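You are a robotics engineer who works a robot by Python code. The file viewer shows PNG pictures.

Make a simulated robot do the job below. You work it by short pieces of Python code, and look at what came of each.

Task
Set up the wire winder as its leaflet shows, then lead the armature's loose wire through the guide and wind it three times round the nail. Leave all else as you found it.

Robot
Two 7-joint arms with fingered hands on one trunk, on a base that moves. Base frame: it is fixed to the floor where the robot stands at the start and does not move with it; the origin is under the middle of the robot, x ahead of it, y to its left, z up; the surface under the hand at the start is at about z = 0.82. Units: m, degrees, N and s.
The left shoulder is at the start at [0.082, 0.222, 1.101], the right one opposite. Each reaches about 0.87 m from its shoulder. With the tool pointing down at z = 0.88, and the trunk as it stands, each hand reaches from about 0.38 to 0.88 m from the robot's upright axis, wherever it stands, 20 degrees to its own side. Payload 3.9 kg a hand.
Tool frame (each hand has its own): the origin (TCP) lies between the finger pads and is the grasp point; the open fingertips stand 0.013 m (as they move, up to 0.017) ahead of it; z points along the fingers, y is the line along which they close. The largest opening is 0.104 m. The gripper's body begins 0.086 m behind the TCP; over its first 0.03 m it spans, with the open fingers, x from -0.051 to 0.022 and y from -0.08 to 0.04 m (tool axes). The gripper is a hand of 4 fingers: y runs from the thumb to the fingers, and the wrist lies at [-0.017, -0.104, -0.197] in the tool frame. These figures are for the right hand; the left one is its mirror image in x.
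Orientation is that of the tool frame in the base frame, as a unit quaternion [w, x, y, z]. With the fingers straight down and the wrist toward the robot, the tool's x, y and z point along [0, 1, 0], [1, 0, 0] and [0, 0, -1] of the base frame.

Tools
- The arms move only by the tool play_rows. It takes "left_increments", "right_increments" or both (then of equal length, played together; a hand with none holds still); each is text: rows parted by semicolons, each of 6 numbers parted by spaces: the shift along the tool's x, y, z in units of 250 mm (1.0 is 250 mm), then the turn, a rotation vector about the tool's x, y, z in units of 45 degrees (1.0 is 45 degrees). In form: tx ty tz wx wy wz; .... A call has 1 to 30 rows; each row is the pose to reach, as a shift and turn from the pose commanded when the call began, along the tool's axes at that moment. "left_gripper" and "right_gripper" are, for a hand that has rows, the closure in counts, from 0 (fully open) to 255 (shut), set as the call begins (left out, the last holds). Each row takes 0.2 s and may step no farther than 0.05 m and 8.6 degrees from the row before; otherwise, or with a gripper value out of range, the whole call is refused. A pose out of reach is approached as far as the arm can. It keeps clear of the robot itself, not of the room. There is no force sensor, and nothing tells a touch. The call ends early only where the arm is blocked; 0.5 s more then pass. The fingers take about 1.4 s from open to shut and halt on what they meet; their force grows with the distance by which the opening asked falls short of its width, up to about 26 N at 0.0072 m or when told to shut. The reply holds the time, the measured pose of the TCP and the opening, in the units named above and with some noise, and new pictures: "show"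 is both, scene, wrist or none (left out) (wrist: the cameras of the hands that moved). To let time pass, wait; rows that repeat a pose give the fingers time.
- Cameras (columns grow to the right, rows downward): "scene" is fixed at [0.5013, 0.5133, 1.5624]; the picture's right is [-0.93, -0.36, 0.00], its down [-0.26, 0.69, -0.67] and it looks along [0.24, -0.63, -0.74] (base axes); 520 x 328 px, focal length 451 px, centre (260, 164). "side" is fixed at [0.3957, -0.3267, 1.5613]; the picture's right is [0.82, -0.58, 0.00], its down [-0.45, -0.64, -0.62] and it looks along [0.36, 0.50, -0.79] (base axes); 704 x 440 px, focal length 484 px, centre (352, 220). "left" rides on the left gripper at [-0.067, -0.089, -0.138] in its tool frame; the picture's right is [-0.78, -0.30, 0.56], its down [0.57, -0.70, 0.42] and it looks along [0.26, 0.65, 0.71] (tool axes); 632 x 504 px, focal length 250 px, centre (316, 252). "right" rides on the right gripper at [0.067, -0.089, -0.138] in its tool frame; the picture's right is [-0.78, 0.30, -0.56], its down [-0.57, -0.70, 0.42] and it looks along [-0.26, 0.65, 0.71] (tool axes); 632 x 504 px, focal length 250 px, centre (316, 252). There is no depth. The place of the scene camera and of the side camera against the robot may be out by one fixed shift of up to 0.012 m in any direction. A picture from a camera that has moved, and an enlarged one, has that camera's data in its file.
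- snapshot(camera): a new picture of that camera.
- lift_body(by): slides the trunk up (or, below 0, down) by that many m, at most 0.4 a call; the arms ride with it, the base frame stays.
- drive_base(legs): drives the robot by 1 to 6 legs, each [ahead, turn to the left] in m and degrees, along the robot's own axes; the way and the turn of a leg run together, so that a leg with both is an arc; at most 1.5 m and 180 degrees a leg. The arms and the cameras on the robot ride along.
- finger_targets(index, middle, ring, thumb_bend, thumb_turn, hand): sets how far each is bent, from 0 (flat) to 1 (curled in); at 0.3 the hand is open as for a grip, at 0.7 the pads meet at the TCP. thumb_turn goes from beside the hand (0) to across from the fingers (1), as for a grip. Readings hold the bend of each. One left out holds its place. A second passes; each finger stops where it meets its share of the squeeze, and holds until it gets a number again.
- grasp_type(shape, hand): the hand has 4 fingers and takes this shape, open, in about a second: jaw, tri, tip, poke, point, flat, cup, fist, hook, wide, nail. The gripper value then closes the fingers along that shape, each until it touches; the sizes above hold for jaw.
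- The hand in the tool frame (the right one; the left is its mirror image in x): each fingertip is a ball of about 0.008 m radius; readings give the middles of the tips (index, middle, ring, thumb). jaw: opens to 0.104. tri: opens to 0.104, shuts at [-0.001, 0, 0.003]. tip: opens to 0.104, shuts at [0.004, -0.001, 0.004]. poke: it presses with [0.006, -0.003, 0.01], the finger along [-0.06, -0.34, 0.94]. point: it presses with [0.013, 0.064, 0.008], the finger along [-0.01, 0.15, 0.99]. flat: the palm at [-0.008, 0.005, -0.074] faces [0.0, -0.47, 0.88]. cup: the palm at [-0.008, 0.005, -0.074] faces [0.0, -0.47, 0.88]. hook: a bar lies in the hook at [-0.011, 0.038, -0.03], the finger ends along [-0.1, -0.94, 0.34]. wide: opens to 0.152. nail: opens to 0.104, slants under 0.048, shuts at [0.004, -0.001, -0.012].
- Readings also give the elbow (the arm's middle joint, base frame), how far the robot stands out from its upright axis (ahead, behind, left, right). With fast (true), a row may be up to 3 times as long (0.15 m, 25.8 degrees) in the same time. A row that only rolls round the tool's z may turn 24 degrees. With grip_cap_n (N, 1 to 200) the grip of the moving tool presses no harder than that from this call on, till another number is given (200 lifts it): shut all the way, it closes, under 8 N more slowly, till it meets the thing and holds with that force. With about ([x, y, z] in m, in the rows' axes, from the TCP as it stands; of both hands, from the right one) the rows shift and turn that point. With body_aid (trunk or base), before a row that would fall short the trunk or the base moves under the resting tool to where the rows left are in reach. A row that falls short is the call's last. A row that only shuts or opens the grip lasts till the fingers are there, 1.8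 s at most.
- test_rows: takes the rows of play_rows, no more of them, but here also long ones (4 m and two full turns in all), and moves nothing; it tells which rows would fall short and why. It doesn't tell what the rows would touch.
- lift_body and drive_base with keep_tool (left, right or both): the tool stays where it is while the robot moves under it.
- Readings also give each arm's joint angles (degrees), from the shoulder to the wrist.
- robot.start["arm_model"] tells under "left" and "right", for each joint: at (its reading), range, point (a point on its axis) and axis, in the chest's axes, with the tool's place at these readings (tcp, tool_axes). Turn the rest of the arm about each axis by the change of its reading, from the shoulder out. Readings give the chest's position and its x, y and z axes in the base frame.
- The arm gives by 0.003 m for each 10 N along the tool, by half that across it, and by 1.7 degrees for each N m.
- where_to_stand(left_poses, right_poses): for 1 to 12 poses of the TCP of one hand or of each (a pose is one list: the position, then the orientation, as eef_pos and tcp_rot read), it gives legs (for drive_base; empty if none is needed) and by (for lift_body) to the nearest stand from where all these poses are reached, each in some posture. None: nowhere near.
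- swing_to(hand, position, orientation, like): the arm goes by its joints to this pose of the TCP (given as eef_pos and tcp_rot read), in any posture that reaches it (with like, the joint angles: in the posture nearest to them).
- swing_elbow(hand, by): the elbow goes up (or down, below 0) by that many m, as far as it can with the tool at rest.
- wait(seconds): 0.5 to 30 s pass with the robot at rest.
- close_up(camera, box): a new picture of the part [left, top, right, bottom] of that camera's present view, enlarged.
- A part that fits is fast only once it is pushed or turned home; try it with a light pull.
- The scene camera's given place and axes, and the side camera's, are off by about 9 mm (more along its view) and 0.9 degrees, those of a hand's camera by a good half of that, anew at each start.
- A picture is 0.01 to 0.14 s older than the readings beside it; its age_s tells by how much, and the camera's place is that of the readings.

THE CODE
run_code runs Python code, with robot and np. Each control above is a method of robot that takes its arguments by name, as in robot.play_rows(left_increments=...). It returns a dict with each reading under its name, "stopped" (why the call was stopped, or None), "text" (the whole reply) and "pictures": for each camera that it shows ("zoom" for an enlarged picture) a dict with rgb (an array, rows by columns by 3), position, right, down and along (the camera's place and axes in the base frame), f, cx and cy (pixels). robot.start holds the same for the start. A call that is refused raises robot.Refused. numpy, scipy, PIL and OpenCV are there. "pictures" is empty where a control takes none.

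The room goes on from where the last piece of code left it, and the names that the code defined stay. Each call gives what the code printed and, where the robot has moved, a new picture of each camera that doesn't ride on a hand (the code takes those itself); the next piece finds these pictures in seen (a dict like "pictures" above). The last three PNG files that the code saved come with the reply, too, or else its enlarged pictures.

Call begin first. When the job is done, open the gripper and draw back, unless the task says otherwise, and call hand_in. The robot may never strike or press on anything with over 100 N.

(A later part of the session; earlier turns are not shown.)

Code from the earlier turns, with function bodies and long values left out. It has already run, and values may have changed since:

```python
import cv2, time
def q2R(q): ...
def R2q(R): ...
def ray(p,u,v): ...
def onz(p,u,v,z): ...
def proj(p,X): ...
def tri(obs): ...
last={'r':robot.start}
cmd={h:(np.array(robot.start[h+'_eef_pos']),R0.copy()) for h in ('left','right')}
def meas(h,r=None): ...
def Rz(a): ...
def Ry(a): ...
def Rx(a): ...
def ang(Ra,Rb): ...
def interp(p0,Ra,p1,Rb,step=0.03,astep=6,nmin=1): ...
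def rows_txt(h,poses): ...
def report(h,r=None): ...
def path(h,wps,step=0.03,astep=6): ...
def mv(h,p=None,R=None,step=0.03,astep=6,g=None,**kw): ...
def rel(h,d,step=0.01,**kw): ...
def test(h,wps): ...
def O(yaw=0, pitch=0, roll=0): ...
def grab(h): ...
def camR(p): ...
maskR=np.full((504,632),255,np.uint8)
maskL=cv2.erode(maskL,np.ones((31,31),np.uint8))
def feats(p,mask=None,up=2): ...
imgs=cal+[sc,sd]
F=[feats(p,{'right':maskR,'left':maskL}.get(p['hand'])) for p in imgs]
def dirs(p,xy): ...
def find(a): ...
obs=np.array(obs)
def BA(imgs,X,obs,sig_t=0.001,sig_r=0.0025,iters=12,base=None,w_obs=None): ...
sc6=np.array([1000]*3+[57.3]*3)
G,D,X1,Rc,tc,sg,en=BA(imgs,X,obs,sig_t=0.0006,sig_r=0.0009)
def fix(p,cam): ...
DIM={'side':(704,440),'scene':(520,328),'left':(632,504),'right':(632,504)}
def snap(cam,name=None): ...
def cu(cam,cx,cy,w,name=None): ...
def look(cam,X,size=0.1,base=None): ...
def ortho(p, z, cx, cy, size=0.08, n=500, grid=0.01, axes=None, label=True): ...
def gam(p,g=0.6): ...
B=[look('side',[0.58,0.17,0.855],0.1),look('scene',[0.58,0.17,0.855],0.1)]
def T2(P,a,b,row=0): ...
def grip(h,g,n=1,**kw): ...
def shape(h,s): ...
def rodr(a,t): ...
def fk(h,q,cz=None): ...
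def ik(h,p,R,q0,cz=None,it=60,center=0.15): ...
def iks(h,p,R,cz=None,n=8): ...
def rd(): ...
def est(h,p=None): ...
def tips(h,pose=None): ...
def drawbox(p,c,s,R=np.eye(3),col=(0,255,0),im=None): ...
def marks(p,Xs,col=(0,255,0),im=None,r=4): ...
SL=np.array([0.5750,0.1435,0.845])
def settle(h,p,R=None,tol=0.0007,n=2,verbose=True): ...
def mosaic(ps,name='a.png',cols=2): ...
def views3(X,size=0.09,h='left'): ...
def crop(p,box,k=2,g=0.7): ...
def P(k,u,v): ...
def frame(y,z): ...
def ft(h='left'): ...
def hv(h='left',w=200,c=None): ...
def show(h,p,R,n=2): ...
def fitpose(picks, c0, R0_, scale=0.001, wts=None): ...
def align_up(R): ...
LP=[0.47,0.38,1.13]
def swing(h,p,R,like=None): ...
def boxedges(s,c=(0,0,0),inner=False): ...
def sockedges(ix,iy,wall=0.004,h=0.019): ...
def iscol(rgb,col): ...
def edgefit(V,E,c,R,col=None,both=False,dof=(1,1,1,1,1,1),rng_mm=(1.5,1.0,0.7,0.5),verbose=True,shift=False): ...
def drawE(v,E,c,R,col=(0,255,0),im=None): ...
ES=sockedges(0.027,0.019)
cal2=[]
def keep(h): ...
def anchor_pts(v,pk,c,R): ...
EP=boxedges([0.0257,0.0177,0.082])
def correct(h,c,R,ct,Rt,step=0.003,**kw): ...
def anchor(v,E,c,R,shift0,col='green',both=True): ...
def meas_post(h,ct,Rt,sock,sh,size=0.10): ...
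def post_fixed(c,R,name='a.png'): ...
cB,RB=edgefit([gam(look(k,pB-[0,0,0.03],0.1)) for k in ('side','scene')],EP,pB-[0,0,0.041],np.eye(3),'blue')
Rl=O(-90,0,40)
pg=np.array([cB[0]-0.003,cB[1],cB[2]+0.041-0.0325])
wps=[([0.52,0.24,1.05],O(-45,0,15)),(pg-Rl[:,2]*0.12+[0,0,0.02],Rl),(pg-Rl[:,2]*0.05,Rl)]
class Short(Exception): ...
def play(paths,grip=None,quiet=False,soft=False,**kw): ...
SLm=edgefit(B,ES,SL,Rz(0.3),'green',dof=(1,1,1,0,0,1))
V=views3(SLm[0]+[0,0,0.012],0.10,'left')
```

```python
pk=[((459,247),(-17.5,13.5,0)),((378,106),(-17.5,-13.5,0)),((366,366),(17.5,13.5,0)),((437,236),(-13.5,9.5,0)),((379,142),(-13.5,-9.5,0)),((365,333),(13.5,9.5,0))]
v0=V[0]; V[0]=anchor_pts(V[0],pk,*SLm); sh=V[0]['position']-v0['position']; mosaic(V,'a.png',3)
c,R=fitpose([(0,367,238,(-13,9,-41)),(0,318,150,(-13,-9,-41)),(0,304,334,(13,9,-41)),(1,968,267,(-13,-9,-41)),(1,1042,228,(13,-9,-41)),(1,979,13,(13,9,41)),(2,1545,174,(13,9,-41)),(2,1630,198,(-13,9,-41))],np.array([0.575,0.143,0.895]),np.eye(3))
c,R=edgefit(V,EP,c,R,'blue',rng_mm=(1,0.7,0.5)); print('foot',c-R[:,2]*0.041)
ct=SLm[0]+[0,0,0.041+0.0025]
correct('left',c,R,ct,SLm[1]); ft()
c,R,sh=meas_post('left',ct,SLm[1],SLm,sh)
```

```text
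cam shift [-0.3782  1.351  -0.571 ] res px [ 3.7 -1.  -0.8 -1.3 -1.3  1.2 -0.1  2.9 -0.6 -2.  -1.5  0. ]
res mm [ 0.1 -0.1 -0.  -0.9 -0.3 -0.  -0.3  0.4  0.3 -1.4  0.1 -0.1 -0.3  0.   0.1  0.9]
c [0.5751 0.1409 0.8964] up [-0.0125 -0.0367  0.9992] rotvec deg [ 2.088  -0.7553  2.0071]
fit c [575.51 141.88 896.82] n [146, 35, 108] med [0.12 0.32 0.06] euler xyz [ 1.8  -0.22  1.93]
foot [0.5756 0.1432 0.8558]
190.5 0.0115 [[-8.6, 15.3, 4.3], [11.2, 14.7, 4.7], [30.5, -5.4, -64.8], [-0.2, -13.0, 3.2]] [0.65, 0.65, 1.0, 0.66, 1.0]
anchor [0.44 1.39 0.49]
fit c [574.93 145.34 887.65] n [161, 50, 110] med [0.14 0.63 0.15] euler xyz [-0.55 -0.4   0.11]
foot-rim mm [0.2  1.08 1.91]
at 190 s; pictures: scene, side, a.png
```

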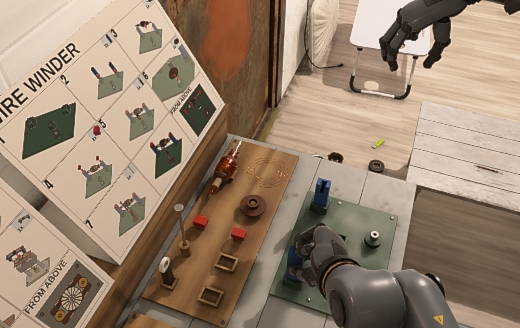

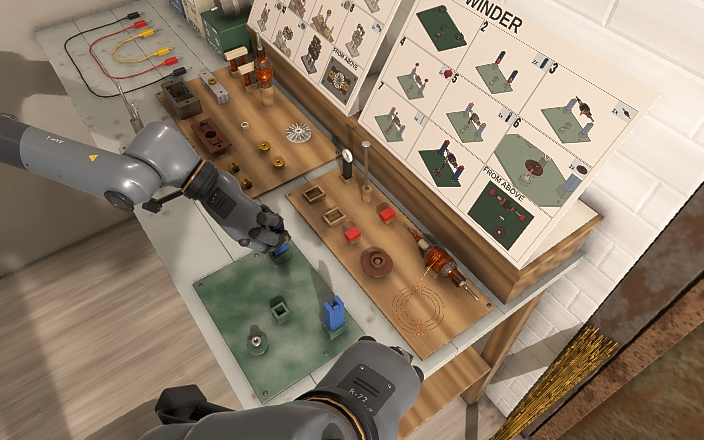

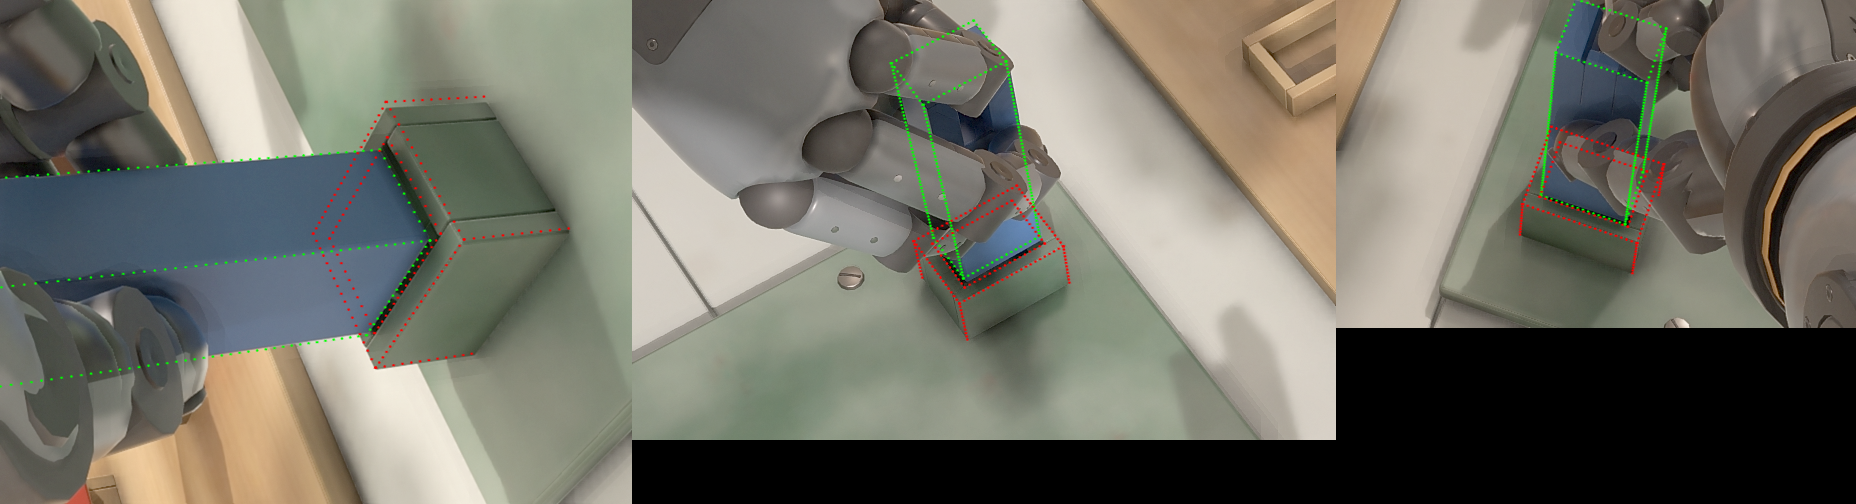

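```python
def fixed_fit(E,c,R,col,size=0.1,off=(0,0,0),show=True,**kw):
    V=[gam(look(k,c+np.array(off),size)) for k in ('side','scene')]
    c,R=edgefit(V,E,c,R,col,**kw)
    if show: mosaic([drawE(v,E,c,R) for v in V],'a.png',3)
    return c,R
c,R=fixed_fit(EP,c+[0,-0.0007,0],R,'blue',off=(0,0,-0.01)); d=c-R[:,2]*0.041-SLm[0]; print(d*1e3)
rel('left',[-d[0],-d[1],-0.001],quiet=True)
rel('left',[0,0,-0.005],step=0.001); ft()
c,R=fixed_fit(EP,c+[-d[0],-d[1],-0.005],R,'blue',off=(0,0,-0.01),rng_mm=(2.5,1.5,1,0.7,0.5)); print((c-R[:,2]*0.041-SLm[0])*1e3)
mosaic(last['ps']+[gam(look('left',SLm[0]+[0,0,0.01],0.08))],'a.png',3)
```

```text
fit c [575.13 144.4  886.68] n [71, 123] med [0.01 0.03] euler xyz [-0.68 -0.28  1.28]
[0.3156 0.0668 0.9448]
left pos [0.5711 0.1452 0.8871] err mm [-0.1 -0.  -1.3] aerr 0.17 w 0.0112 t 192.4 stop None
192.4 0.0112 [[-8.6, 15.3, 4.3], [11.2, 14.7, 4.7], [30.5, -5.4, -64.8], [-0.2, -13.0, 3.2]] [0.65, 0.65, 1.0, 0.66, 1.0]
fit c [575.35 144.23 884.69] n [58, 102] med [0.02 0.14] euler xyz [-0.56  0.13  0.88]
[ 0.2336 -0.03   -1.049 ]
at 192 s; pictures: scene, side, a.png
```

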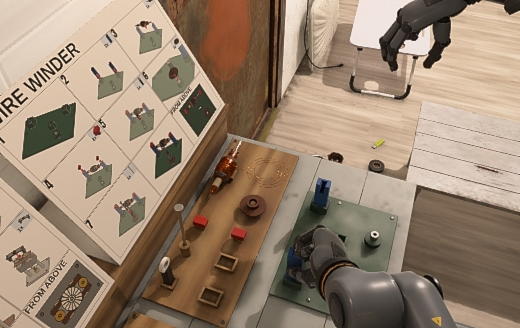

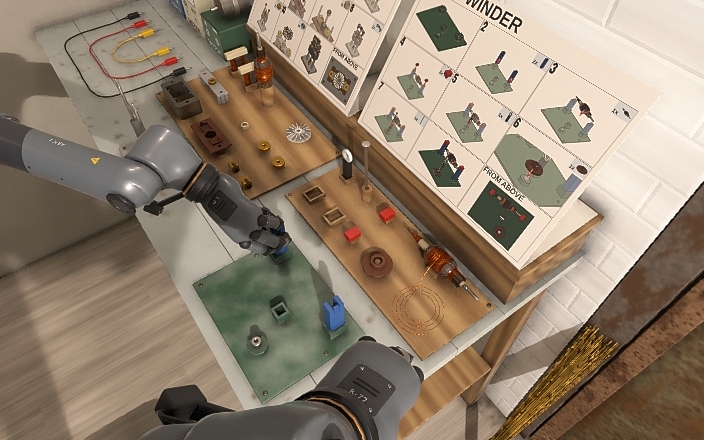

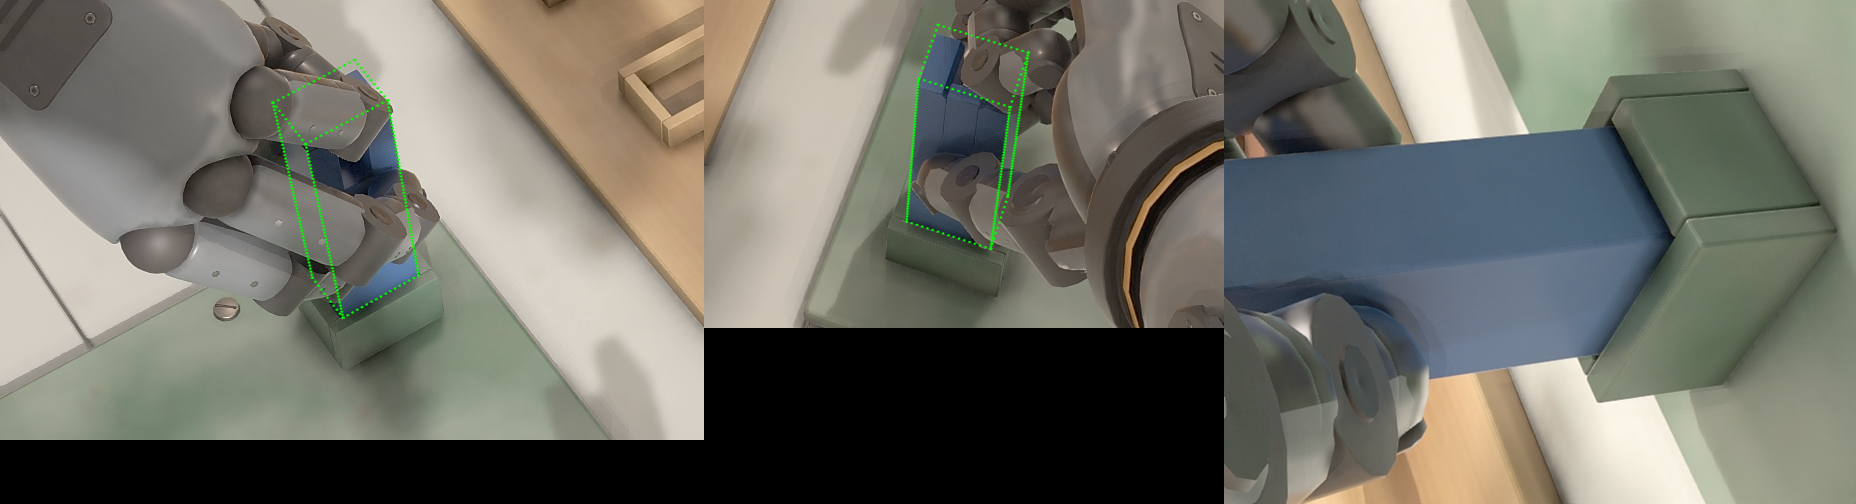

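```python
rel('left',[0,-0.0003,-0.014],step=0.0015)
rel('left',[0,0,-0.005],step=0.001); ft()
rel('left',[0,0,0.0025],step=0.001)
grip('left',190); grip('left',140)
p0,R_=cmd['left']
play({'left':path('left',[(p0-R_[:,2]*0.06+[0,0,0.005],None),(p0+[-0.04,0.06,0.12],None)],0.015)}); keep('left')
play({'left':path('left',[([0.52,0.26,1.04],O(-50,0,10))],0.04,8)}); keep('left')
cL,RL=fixed_fit(EP,np.array([0.575,0.1438,0.8655]),Rz(0.2),'blue',off=(0,0,0.015))
cR,RR=c_,R_=edgefit([gam(look(k,np.array([0.5753,-0.0298,0.88]),0.1)) for k in ('side','scene')],EP,np.array([0.5753,-0.0298,0.8655]),np.eye(3),'blue')
```

```text
left pos [0.5713 0.1447 0.8739] err mm [ 0.1 -0.2 -0.5] aerr 0.33 w 0.0102 t 194.7 stop None
left pos [0.572  0.1435 0.8735] err mm [ 0.8 -1.4  4.1] aerr 0.63 w 0.0102 t 196.0 stop None
196.0 0.0102 [[-9.0, 13.9, 3.5], [11.4, 14.1, 2.7], [29.9, -4.0, -64.3], [-0.5, -13.6, 2.6]] [0.65, 0.66, 1.0, 0.66, 1.0]
left pos [0.5721 0.144  0.8738] err mm [ 0.9 -0.9  1.9] aerr 0.41 w 0.0102 t 196.8 stop None
left pos [0.5311 0.2041 0.9918] err mm [-0.1 -0.8 -0.1] aerr 0.24 w 0.0443 t 201.8 stop None
left pos [0.5206 0.2608 1.0386] err mm [ 0.6  0.8 -1.4] aerr 0.30 w 0.0443 t 203.7 stop None
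fit c [576.75 147.15 861.02] n [187, 0] med [ 0.02 -1.  ] euler xyz [0.26 0.01 0.51]
fit c [575.24 -29.82 865.5 ] n [231, 163] med [0.12 0.01] euler xyz [-0.23  0.26 -0.06]
at 204 s; pictures: scene, side, a.png
```

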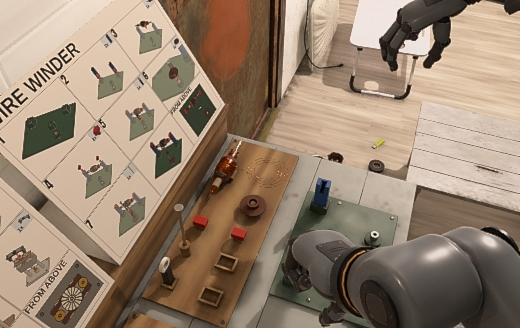

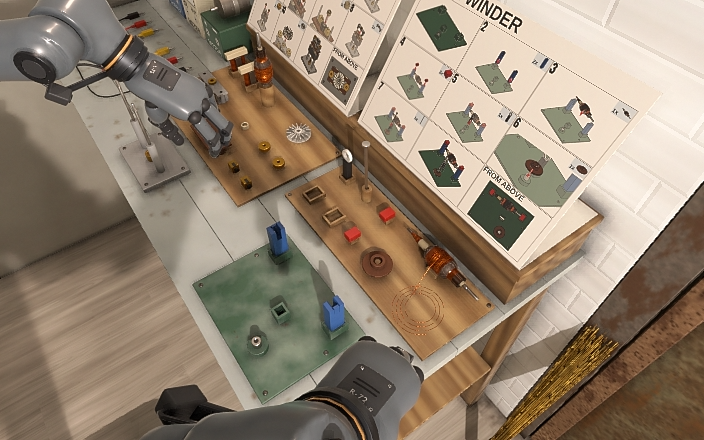

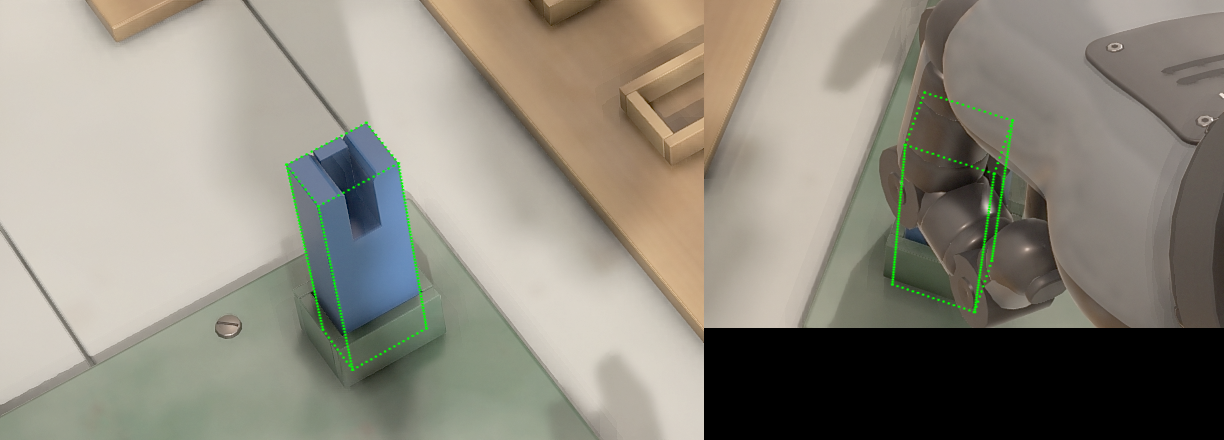

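```python
play({'left':path('left',[([0.52,0.20,1.02],O(0,0,-35))],0.04,8)}); keep('left')
play({'left':path('left',[([0.52,0.18,1.04],O(35,10,0))],0.04,8)}); keep('left')
play({'left':path('left',[(LP,O(0))],0.04,8)}); print(last['r']['left_joint angles'])
from scipy.spatial import cKDTree
t0=time.time()
# descriptors of the map points
desc=[[] for _ in range(len(X1))]
trees=[cKDTree(f_[0]) for f_ in F]
for i,j,u,v in obs[en<1.0]:
    for a_ in trees[int(i)].query_ball_point([u,v],1e-3): desc[int(j)].append(F[int(i)][1][a_])
desc=[np.array(d) for d in desc]; good=np.array([len(d)>=2 for d in desc])
def guided(p,Xm,rad=5):
    h=p['hand']; xy,d=feats(p,{'right':maskR,'left':maskL}.get(h)); q=fix(p,h); tr_=cKDTree(xy)
    uv=proj(q,Xm); fr=((Xm-q['position'])@q['along']>0.08)&good; out=[]
    for j in np.where(fr&(uv[:,0]>0)&(uv[:,0]<632)&(uv[:,1]>0)&(uv[:,1]<504))[0]:
        cand=tr_.query_ball_point(uv[j],rad)
        if not cand: continue
        dd=np.sqrt(np.maximum(0,2-2*(d[cand]@desc[j].T).max(1))); k=dd.argmin()
        if dd[k]<0.42: out.append((j,*xy[cand[k]]))
    return np.array(out)
for p in cal2:
    if 'm' not in p: p['m']=guided(p,X1)
print([len(p['m']) for p in cal2],time.time()-t0)
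use=[p for p in cal2 if len(p['m'])>=15]
imgs2=imgs+use; obs2=np.vstack([obs]+[np.c_[np.full(len(p['m']),len(imgs)+k),p['m']] for k,p in enumerate(use)])
G2,D2,X2,Rc2,tc2,sg,en2=BA(imgs2,X1,obs2,sig_t=0.0006,sig_r=0.0009)
print(G*sc6);print(G2*sc6);print(sg*sc6); print(D2[20:]*sc6); print('map shift',np.median(X2-X1,0)*1e3)
```

```text
left pos [0.52   0.2007 1.02  ] err mm [0.  0.7 0. ] aerr 0.24 w 0.0443 t 205.8 stop None
left pos [0.5201 0.1809 1.0414] err mm [0.1 0.9 1.4] aerr 0.42 w 0.0443 t 207.6 stop None
left pos [0.4721 0.3771 1.1284] err mm [ 2.1 -2.9 -1.6] aerr 0.16 w 0.0443 t 209.3 stop None
[67.5, 123.5, -40.7, 123.9, 109.7, -68.5, 29.7]
[155, 186, 342, 542, 432, 163, 99, 85, 131, 436, 776, 401] 13.411158800125122
median err 0.20222048075431198 inl 0.9088995354239257
[[  4.312    1.5721   4.0312  -0.7376   0.1019   0.2142]
 [  0.4376  -6.3851  -1.9135  -0.3126  -0.0837  -0.4729]
 [ -0.9944   5.8504 -13.3772  -0.0781   0.2556   0.0055]
 [  1.0524  12.2899   8.8775   0.3232   0.1266  -0.1176]]
[[  4.338    1.6715   3.8005  -0.7956   0.0979   0.2543]
 [  0.5568  -6.689   -2.2599  -0.3194  -0.0339  -0.4049]
 [ -1.1655   5.1721 -12.5445  -0.0978   0.3161   0.0223]
 [  0.7227  12.2557   9.0156   0.3074   0.1297  -0.059 ]]
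[[0.3182 0.2515 0.5219 0.0242 0.0229 0.0303]
 [0.3085 0.2173 0.4937 0.0238 0.0204 0.0292]
 [0.3588 0.4265 0.969  0.0218 0.0239 0.0351]
 [0.735  0.7208 0.9777 0.045  0.0496 0.039 ]]
[[-0.986   0.2796 -0.0036 -0.0064 -0.0669  0.0207]
 [ 0.3068 -0.1323  0.6034  0.0575 -0.0285 -0.0336]
 [-0.0474  0.6547  0.2622 -0.0343  0.0392  0.0487]
 [-0.1992  0.3366  0.1746 -0.037   0.0397 -0.0171]
 [ 0.0446 -1.166  -0.494   0.0041  0.0547  0.0023]
 [ 0.3303  0.4876 -0.0703  0.0104  0.0565 -0.0708]
 [ 0.1621  0.3995 -0.3085 -0.0209  0.0031 -0.0233]
 [ 0.3216  0.6915  0.7304 -0.0512 -0.0027 -0.0045]
 [ 0.5261 -0.3978  0.1654 -0.0071 -0.0353  0.0576]
 [ 0.8498 -0.9041 -0.1444 -0.0245 -0.0055  0.0727]
 [-0.4427  0.7063  0.2061  0.0196  0.091   0.0221]
 [-0.4694 -0.1752 -0.0496  0.0245 -0.0893  0.0475]]
map shift [-0.8528 -0.4903  0.3068]
at 209 s; pictures: scene, side
```

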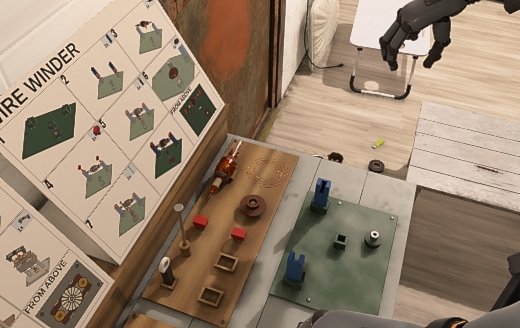

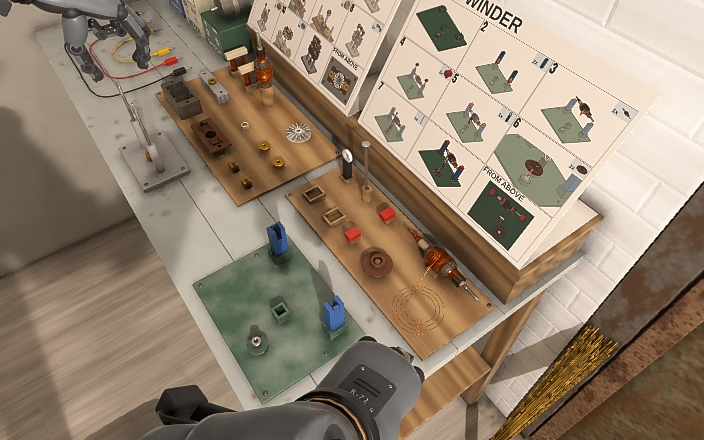

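```python
G=G2; X1=X2; fixedp={'side':snap('side'),'scene':snap('scene')}
for cam,(u,v) in (('side',(460,150)),('side',(300,290)),('scene',(130,130)),('scene',(330,230)),('left',(400,100))):
    b=snap(cam); z=cu(cam,u,v,DIM[cam][0]/5)
    k=z['f']/b['f']; H_,W_=z['rgb'].shape[:2]
    xs=((np.arange(W_)+0.5-z['cx'])/k+b['cx']-0.5).astype(np.float32); ys=((np.arange(H_)+0.5-z['cy'])/k+b['cy']-0.5).astype(np.float32)
    up=cv2.remap(b['rgb'],*np.meshgrid(xs,ys),cv2.INTER_CUBIC)
    g1=cv2.cvtColor(up,cv2.COLOR_RGB2GRAY).astype(np.float32); g2=cv2.GaussianBlur(cv2.cvtColor(z['rgb'],cv2.COLOR_RGB2GRAY).astype(np.float32),(0,0),2.5)
    cc,Wp=cv2.findTransformECC(g1,g2,np.eye(2,3,dtype=np.float32),cv2.MOTION_TRANSLATION,(3,60,1e-5))
    print(cam,k,'zoom minus base in base px',Wp[:,2]/k,cc)
mosaic([fixedp['side']['rgb'][:8,:8]],'a.png')
```

```text
side 4.99958703283089 zoom minus base in base px [ 0.0338 -0.0303] 0.9809899026892537
side 4.99958703283089 zoom minus base in base px [-0.1819 -0.2166] 0.9814928311822047
scene 4.999778073679538 zoom minus base in base px [ 0.0049 -0.0011] 0.9872793919826987
scene 4.999778073679538 zoom minus base in base px [-0.1586 -0.1448] 0.9828209357050973
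left 4.99919935948759 zoom minus base in base px [-0.0336 -0.0815] 0.9940445034799417
at 209 s; pictures: a.png
```

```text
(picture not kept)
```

```python
shape('right','jaw')
play({'right':path('right',[([0.60,-0.12,1.03],O(0,10)),([0.70,-0.10,0.96],O(0,10))],0.04,8)},grip={'right':100})
b=snap('right'); print(last['r']['right_joint angles'])
Xa=np.array([0.787,-0.04,0.85])
V=[gam(look('right',Xa,0.24,b),0.75),gam(look('scene',Xa+[0,0.0,0],0.24),0.75),gam(look('side',Xa,0.26),0.75)]
mosaic(V,'a.png',3); print(last['offs'])
```

```text
right pos [ 0.6991 -0.0991  0.9614] err mm [-0.9  0.9  1.4] aerr 0.21 w 0.0619 t 212.7 stop None
[117.5, 54.6, -121.6, 102.2, 61.7, -41.8, 91.0]
[(0, 0), (632, 0), (1152, 0)]
at 213 s; pictures: scene, side, a.png
```

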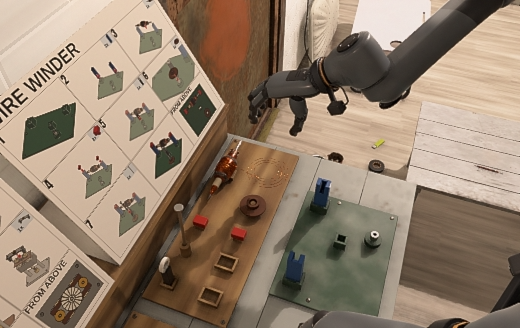

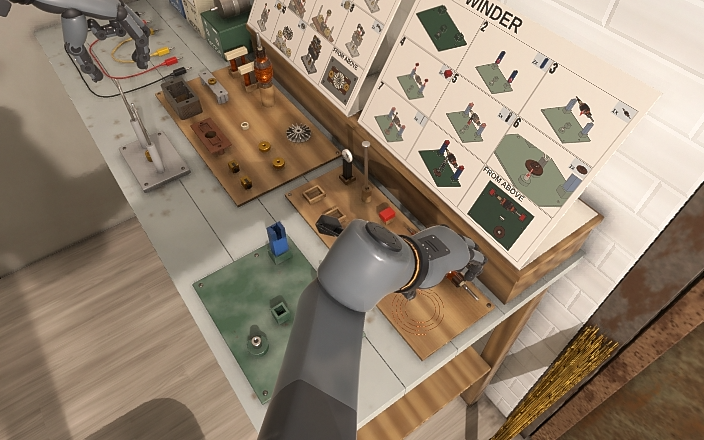

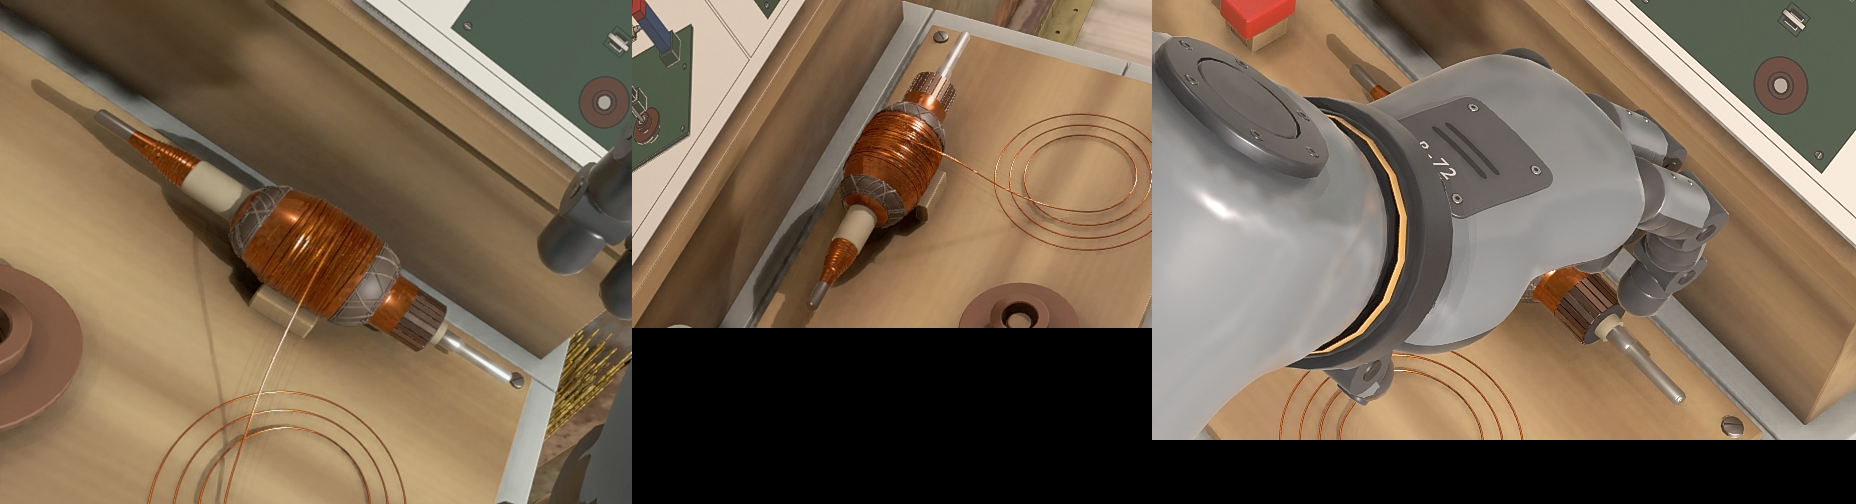

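```python
print('right end',tri([P(0,512,383),P(1,966,33),P(2,1680,399)]))
print('left end',tri([P(0,98,114),P(1,812,303),P(2,1352,67)]))
print('ledge foot corner',tri([P(0,545,360),P(2,1808,425)]))
print('ledge foot via scene',onz(*P(1,741,290),0.819),onz(*P(1,905,20),0.819))
sd=fixedp['side']; sc=fixedp['scene']
def onx(p,u,v,x):
    o,d=ray(p,u,v); return o+d*(x-o[0])/d[0]
def plane_view(p,origin,ex,ey,w,h,n=700,grid=0.01):
    m=int(n*h/w); a_=((np.arange(n)+0.5)/n-0.5)*w; b_=((np.arange(m)+0.5)/m-0.5)*h
    Xg=np.array(origin)+a_[None,:,None]*np.array(ex,float)-b_[:,None,None]*np.array(ey,float)
    uv=proj(p,Xg).astype(np.float32)-0.5; im=cv2.remap(p['rgb'],uv[...,0],uv[...,1],cv2.INTER_CUBIC); ov=im.copy()
    for g in np.arange(-50,51)*grid:
        c_=int(round((g/w+0.5)*n-0.5)); r_=int(round((0.5-g/h)*m-0.5))
        if 0<=c_<n: cv2.line(ov,(c_,0),(c_,m),(255,255,0),1); [cv2.putText(q,'%d'%round(g*1000),(c_+1,m-3),0,0.33,(255,255,0),1) for q in (im,ov)]
        if 0<=r_<m: cv2.line(ov,(0,r_),(n,r_),(255,255,0),1); [cv2.putText(q,'%d'%round(g*1000),(1,r_-2),0,0.33,(255,255,0),1) for q in (im,ov)]
    return cv2.addWeighted(im,0.7,ov,0.3,0)
a1=tri([P(0,512,383),P(1,966,33),P(2,1680,399)])[0]; a0=tri([P(0,98,114),P(1,812,303),P(2,1352,67)])[0]
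ax=(a1-a0)/np.linalg.norm(a1-a0); mid=(a0+a1)/2; print(mid,np.linalg.norm(a1-a0),ax)
w=mid-V[0]['position']; up=np.cross(ax,w); up/=np.linalg.norm(up)
Lg=[gam(cu('side',540,270,150)),gam(cu('scene',215,120,110))]
mosaic([plane_view(V[0],mid,ax,up,0.2,0.07,n=1200)]+[np.zeros((1,1,3),np.uint8)]+Lg,'a.png',2); print(last['offs'])
```

```text
right end (array([ 0.787 , -0.1325,  0.8493]), [0.0018, 0.001, 0.0011])
left end (array([0.7864, 0.0468, 0.8502]), [0.0008, 0.0007, 0.0007])
ledge foot corner (array([ 0.8326, -0.158 ,  0.8223]), [0.0003, 0.0003])
ledge foot via scene [0.8333 0.0304 0.819 ] [ 0.8328 -0.157   0.819 ]
[ 0.7867 -0.0428  0.8498] 0.17926193316806102 [ 0.0032 -1.     -0.0048]
[(0, 0), (1200, 0), (0, 420), (704, 420)]
at 213 s; pictures: a.png
```

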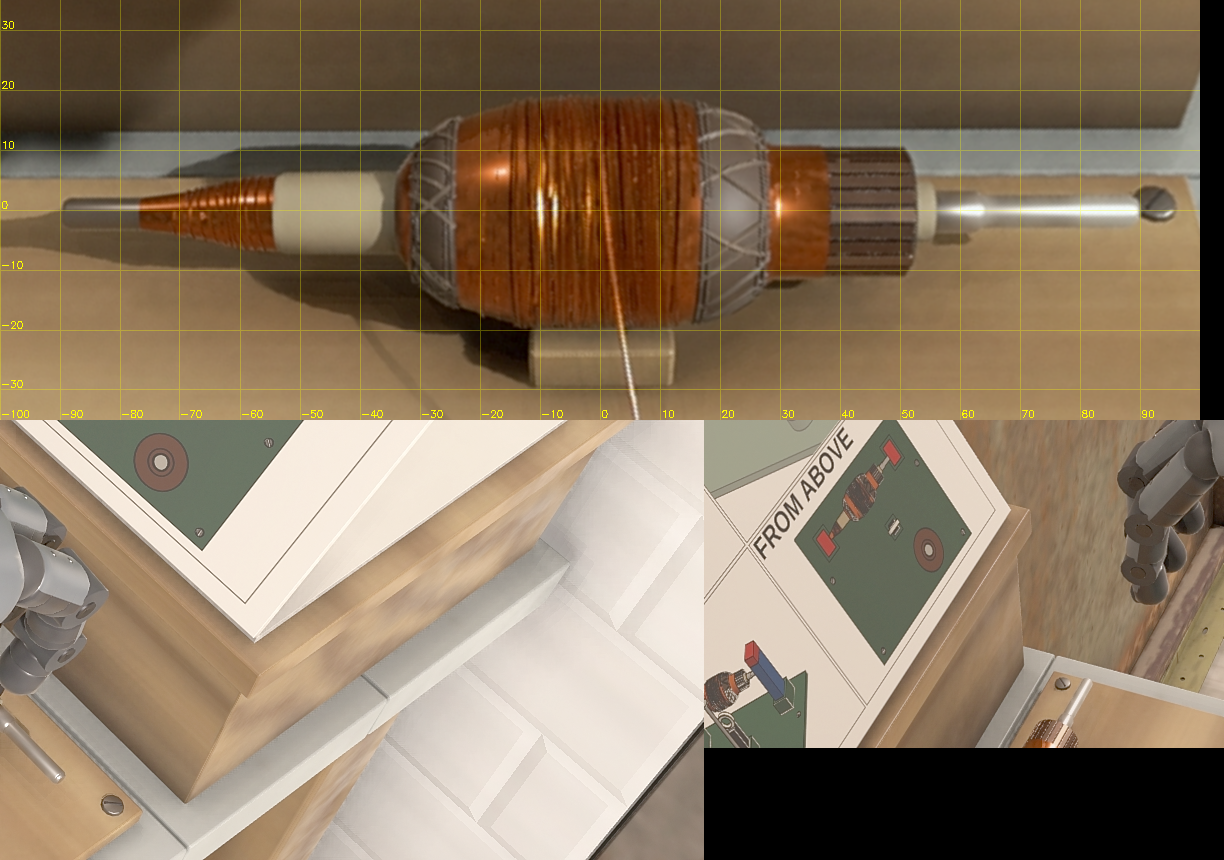

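```python
print('slab corner',tri([P(2,260,668),P(3,1031,507)]),'slab lower',tri([P(2,248,698),P(3,1031,528)]))
shape('right','tri')
Ra=O(0,20); ca=np.array([0.7867,-0.0428,0.8498])
pg=ca+[0,0.0115,0]-Ra[:,2]*0.0025
test('right',[(pg-Ra[:,2]*0.07,Ra),(pg,Ra),(pg+[-0.02,0,0.1],Ra),([0.575,0.068,0.94],Ra),([0.575,0.068,0.89],Ra)])
play({'right':path('right',[(pg-Ra[:,2]*0.07+[-0.01,0,0.01],Ra),(pg+[-0.008,0,0.035],Ra)],0.02,6)},grip={'right':135}); ft('right')
settle('right',pg+[-0.008,0,0.035],n=1); print(last['r']['right_joint angles'])
V=[gam(look('right',ca+[0,0,0.01],0.18),0.75),gam(look('scene',ca+[0,0.0,0.03],0.2),0.75),gam(look('side',ca+[0,0,0.02],0.2),0.75)]
mosaic([marks(v,tips('right')) for v in V],'a.png',3)
```

```text
slab corner (array([ 0.8266, -0.1606,  0.9222]), [0.0007, 0.0007]) slab lower (array([ 0.8269, -0.1621,  0.9069]), [0.0007, 0.0007])
every row is in reach
right fingertips at the last pose, as now bent (base frame): [[0.63, 0.08, 0.907], [0.632, 0.057, 0.906], [0.551, 0.038, 0.936], [0.519, 0.068, 0.868]]
right pos [ 0.7787 -0.0322  0.887 ] err mm [ 0.9 -0.9 -0.1] aerr 0.32 w 0.0476 t 215.7 stop None
215.7 0.0476 [[10.6, 31.2, 4.0], [-10.9, 31.8, 3.9], [-30.1, -6.4, -54.1], [0.2, -33.4, 3.0]] [0.51, 0.52, 0.95, 0.52, 1.0]
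settled [ 0.7787 -0.0314  0.8875] err [ 0.9 -0.1  0.3] cmd off [-0.2  1.2 -0.1]
[102.5, 34.9, -119.4, 78.3, 41.6, -39.5, 107.2]
at 216 s; pictures: scene, side, a.png
```

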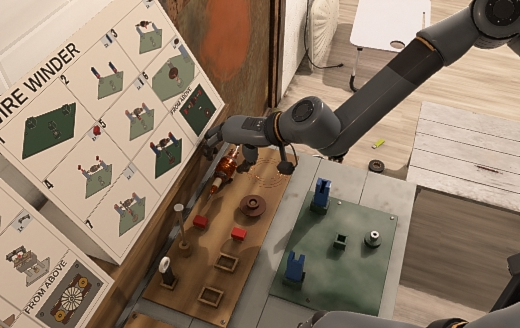

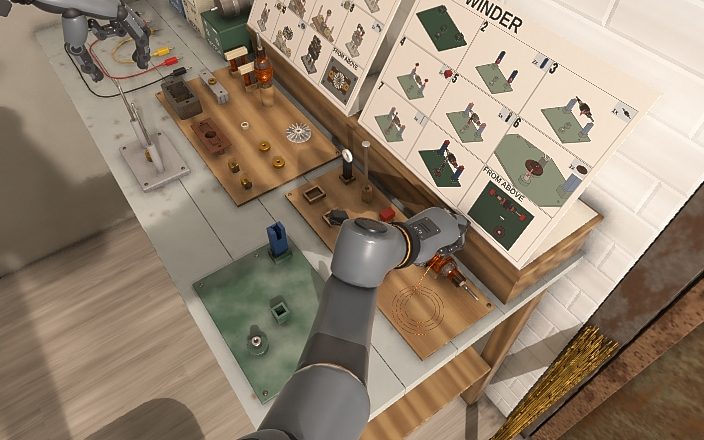

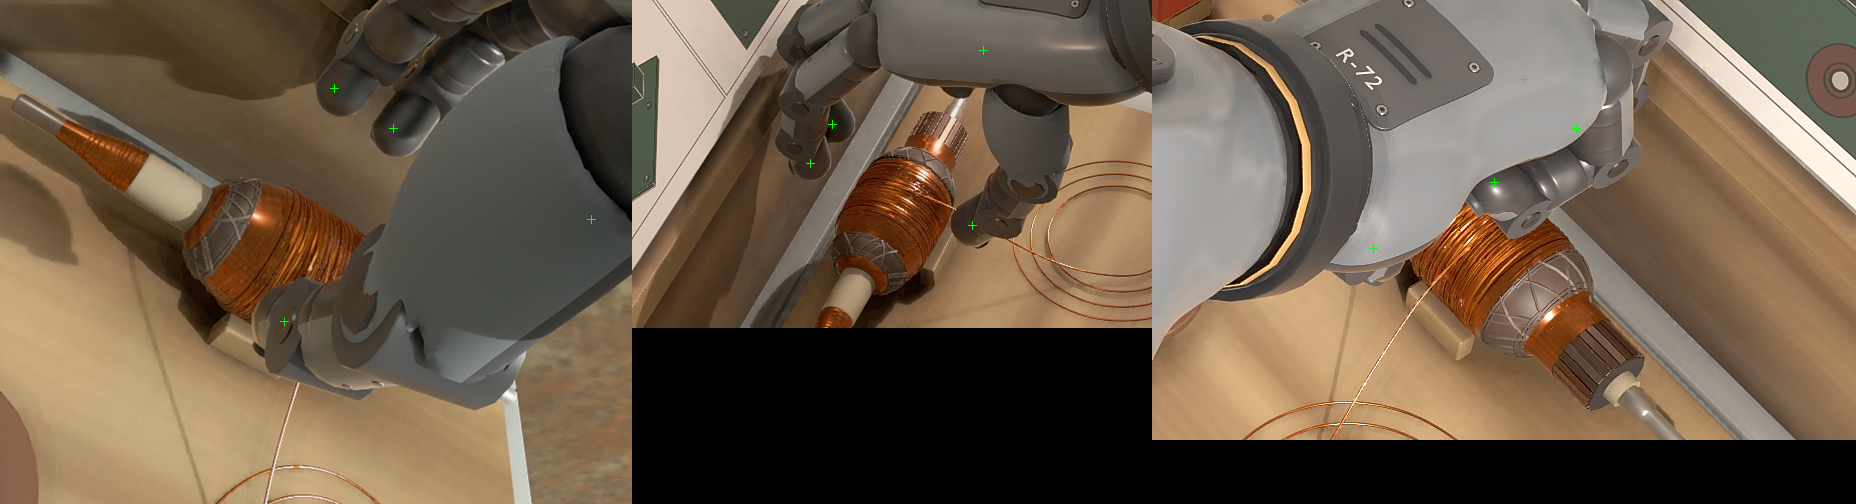

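```python
off=cmd['right'][0]-(pg+[-0.008,0,0.035])
pg2=pg+[-0.0005,0,0.0015]
play({'right':path('right',[(pg2+[-0.005,0,0.014]+off,None),(pg2+off,None)],0.005)}); print(est('right')[0],pg2); ft('right')
grip('right',155); ft('right')
grip('right',255); ft('right'); rd(); ft('right')
V=[gam(look('right',ca+[0,0,0.01],0.18),0.75),gam(look('scene',ca+[0,0.0,0.01],0.2),0.75),gam(look('side',ca+[0,0,0.0],0.2),0.75)]
mosaic([marks(v,list(tips('right'))+[a0,a1]) for v in V],'a.png',3)
```

```text
right pos [ 0.781  -0.0294  0.8585] err mm [-4.1  0.7  4.9] aerr 1.48 w 0.0478 t 218.3 stop None
[ 0.7804 -0.0296  0.8583] [ 0.7853 -0.0313  0.8536]
218.3 0.0478 [[10.6, 31.2, 4.0], [-11.7, 30.0, 3.9], [-30.1, -6.4, -54.1], [0.2, -33.4, 3.0]] [0.51, 0.53, 0.95, 0.51, 1.0]
219.2 0.0391 [[9.4, 27.8, 3.3], [-11.0, 26.9, 4.0], [-30.1, -6.4, -54.1], [1.0, -29.5, 3.4]] [0.54, 0.55, 0.95, 0.55, 1.0]
220.5 0.0267 [[8.9, 21.1, 4.5], [-10.0, 24.0, 3.8], [-30.2, -6.6, -58.6], [0.1, -21.7, 3.1]] [0.6, 0.58, 0.98, 0.6, 1.0]
221.0 0.0266 [[8.9, 21.1, 4.5], [-10.0, 24.0, 3.8], [-29.8, -6.8, -64.1], [0.1, -21.7, 3.1]] [0.6, 0.58, 1.0, 0.6, 1.0]
at 221 s; pictures: scene, side, a.png
```

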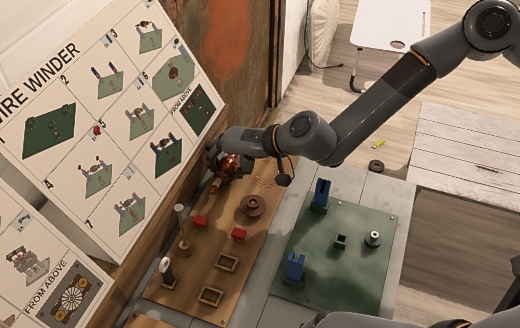

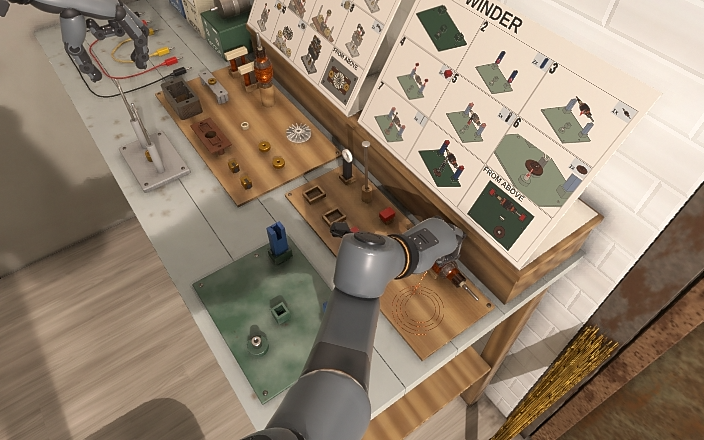

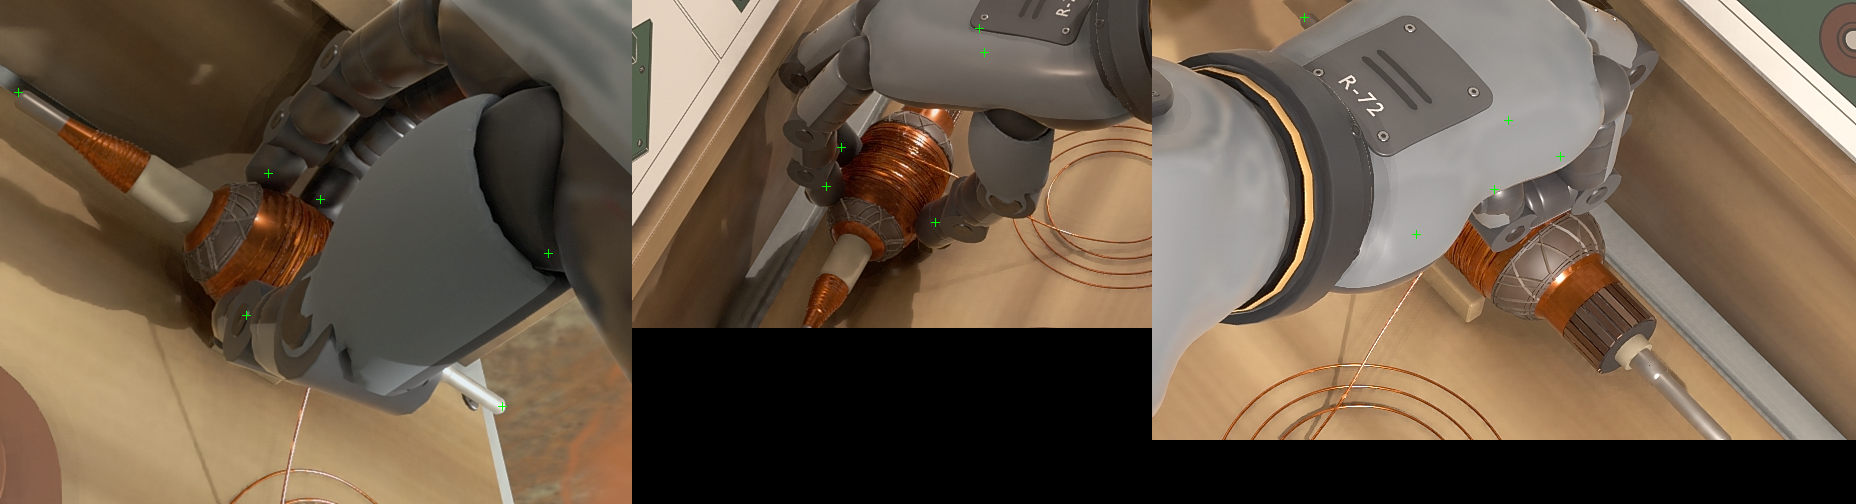

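```python
report('right'); e,Re=est('right'); T=tips('right',(e,Re))
for t in T[[0,1,3]]:
    d=t-ca; print(np.round(d*1e3,1),'radius',np.hypot(d[0],d[2])*1e3,'angle',np.degrees(np.arctan2(d[2],d[0])))
mosaic([gam(look('scene',ca+[0.01,0.0,0.03],0.1),0.6),gam(look('right',ca+[0,0.02,0.0],0.09),0.6)],'a.png',3)
```

```text
right pos [ 0.7834 -0.0312  0.8578] err mm [-1.7 -1.1  4.2] aerr 0.88 w 0.0266 t 221.0 stop None
[17.3 20.6 11.6] radius 20.818114097448777 angle 33.74719678847604
[19.7  1.6 13.2] radius 23.737580772633937 angle 33.71233059246881
[-23.2  11.9  -2.4] radius 23.329932695822748 angle -174.20050129529696
at 221 s; pictures: a.png
```

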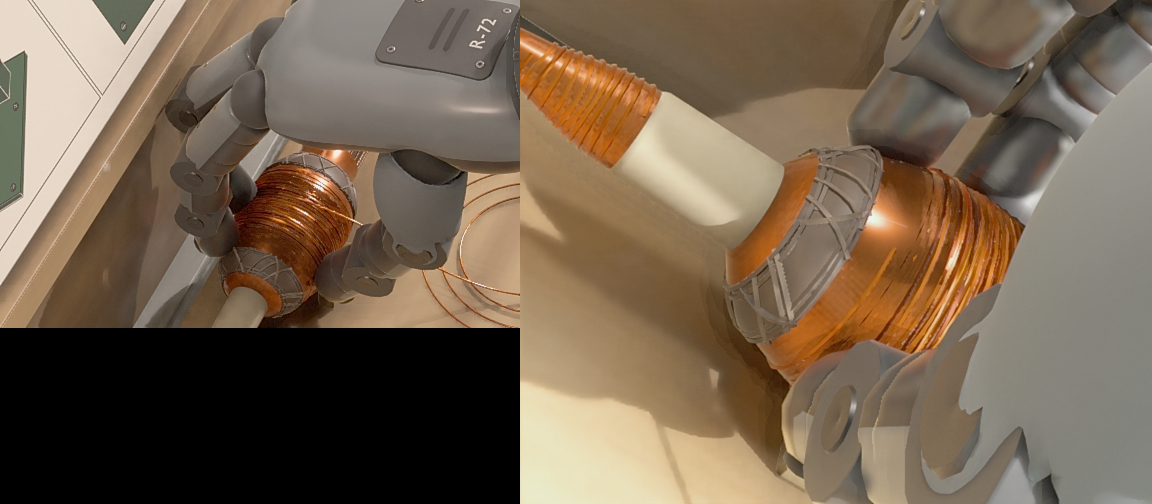

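```python
def tipang():
    e,Re=est('right'); T=tips('right',(e,Re)); report('right')
    for t in T[[0,1,3]]:
        d=t-ca; print(np.round(d*1e3,1),'radius %.1f angle %.0f'%(np.hypot(d[0],d[2])*1e3,np.degrees(np.arctan2(d[2],d[0]))))
grip('right',158); ft('right'); tipang()
rel('right',[0,0,-0.002],step=0.001); ft('right'); tipang()
```

```text
222.3 0.0403 [[8.8, 28.1, 3.6], [-11.2, 28.6, 3.6], [-30.3, -6.7, -55.1], [0.0, -28.8, 3.0]] [0.55, 0.55, 0.96, 0.55, 1.0]
right pos [ 0.7821 -0.0307  0.8549] err mm [-3.  -0.6  1.3] aerr 0.97 w 0.0403 t 222.3 stop None
[22.8 21.6 12.7] radius 26.0 angle 29
[23.2  1.6 12.8] radius 26.5 angle 29
[-30.6  13.   -7.2] radius 31.4 angle -167
right pos [ 0.7809 -0.0292  0.854 ] err mm [-4.2  0.9  2.4] aerr 1.38 w 0.0405 t 222.9 stop None
222.9 0.0405 [[8.8, 28.1, 3.6], [-10.5, 28.8, 4.2], [-30.2, -6.8, -54.0], [-0.8, -27.4, 3.6]] [0.55, 0.54, 0.95, 0.55, 1.0]
right pos [ 0.7809 -0.0292  0.854 ] err mm [-4.2  0.9  2.4] aerr 1.38 w 0.0405 t 222.9 stop None
[21.3 21.5 11.6] radius 24.2 angle 29
[22.   2.2 11.2] radius 24.7 angle 27
[-30.5  12.4  -8.7] radius 31.7 angle -164
at 223 s; pictures: scene, side
```

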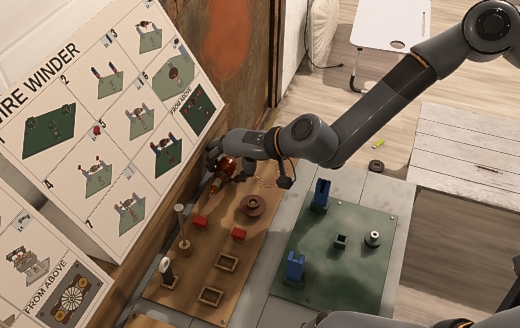

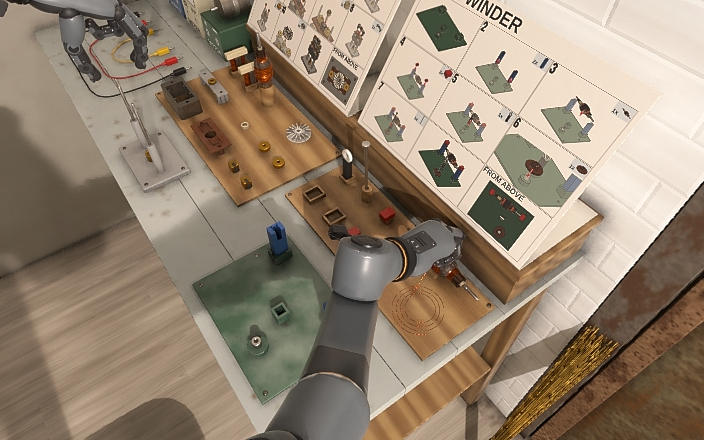

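```python
Ra=O(0,25)
pg3=ca+[0,0.0125,0]-Ra[:,2]*0.0035-Ra[:,1]*0.002
mv('right',pg3+[0,0.001,0],Ra,step=0.002,astep=2); ft('right'); tipang()
grip('right',255); ft('right'); rd(); ft('right'); tipang()
mosaic([gam(look('scene',ca+[0.01,0.0,0.03],0.1),0.6),gam(look('right',ca+[0,0.02,0.0],0.12),0.6)],'a.png',3)
```

```text
right pos [ 0.7819 -0.0292  0.852 ] err mm [-1.5  0.1 -0.1] aerr 0.16 w 0.0434 t 224.0 stop None
224.0 0.0434 [[8.8, 28.1, 3.6], [-11.1, 32.6, 4.3], [-30.2, -6.8, -54.0], [-0.8, -27.4, 3.6]] [0.55, 0.51, 0.95, 0.55, 1.0]
right pos [ 0.7819 -0.0292  0.852 ] err mm [-1.5  0.1 -0.1] aerr 0.16 w 0.0434 t 224.0 stop None
[23.  22.5 12.5] radius 26.1 angle 28
[27.3  2.6 13.7] radius 30.6 angle 27
[-27.2  12.9 -11.2] radius 29.5 angle -158
225.5 0.0282 [[9.5, 21.0, 3.3], [-11.7, 23.8, 3.7], [-29.6, -7.8, -60.8], [0.9, -21.7, 1.9]] [0.6, 0.58, 1.0, 0.6, 1.0]
226.0 0.0282 [[9.5, 21.0, 3.3], [-11.7, 23.8, 3.7], [-29.5, -5.9, -62.7], [0.9, -21.7, 1.9]] [0.6, 0.58, 1.0, 0.6, 1.0]
right pos [ 0.7837 -0.0287  0.8556] err mm [0.3 0.6 3.5] aerr 0.08 w 0.0282 t 226.0 stop None
[16.6 23.7 11.6] radius 20.3 angle 35
[19.3  2.5 12.4] radius 23.0 angle 33
[-22.7  15.1  -5.1] radius 23.3 angle -167
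at 226 s; pictures: scene, side, a.png
```

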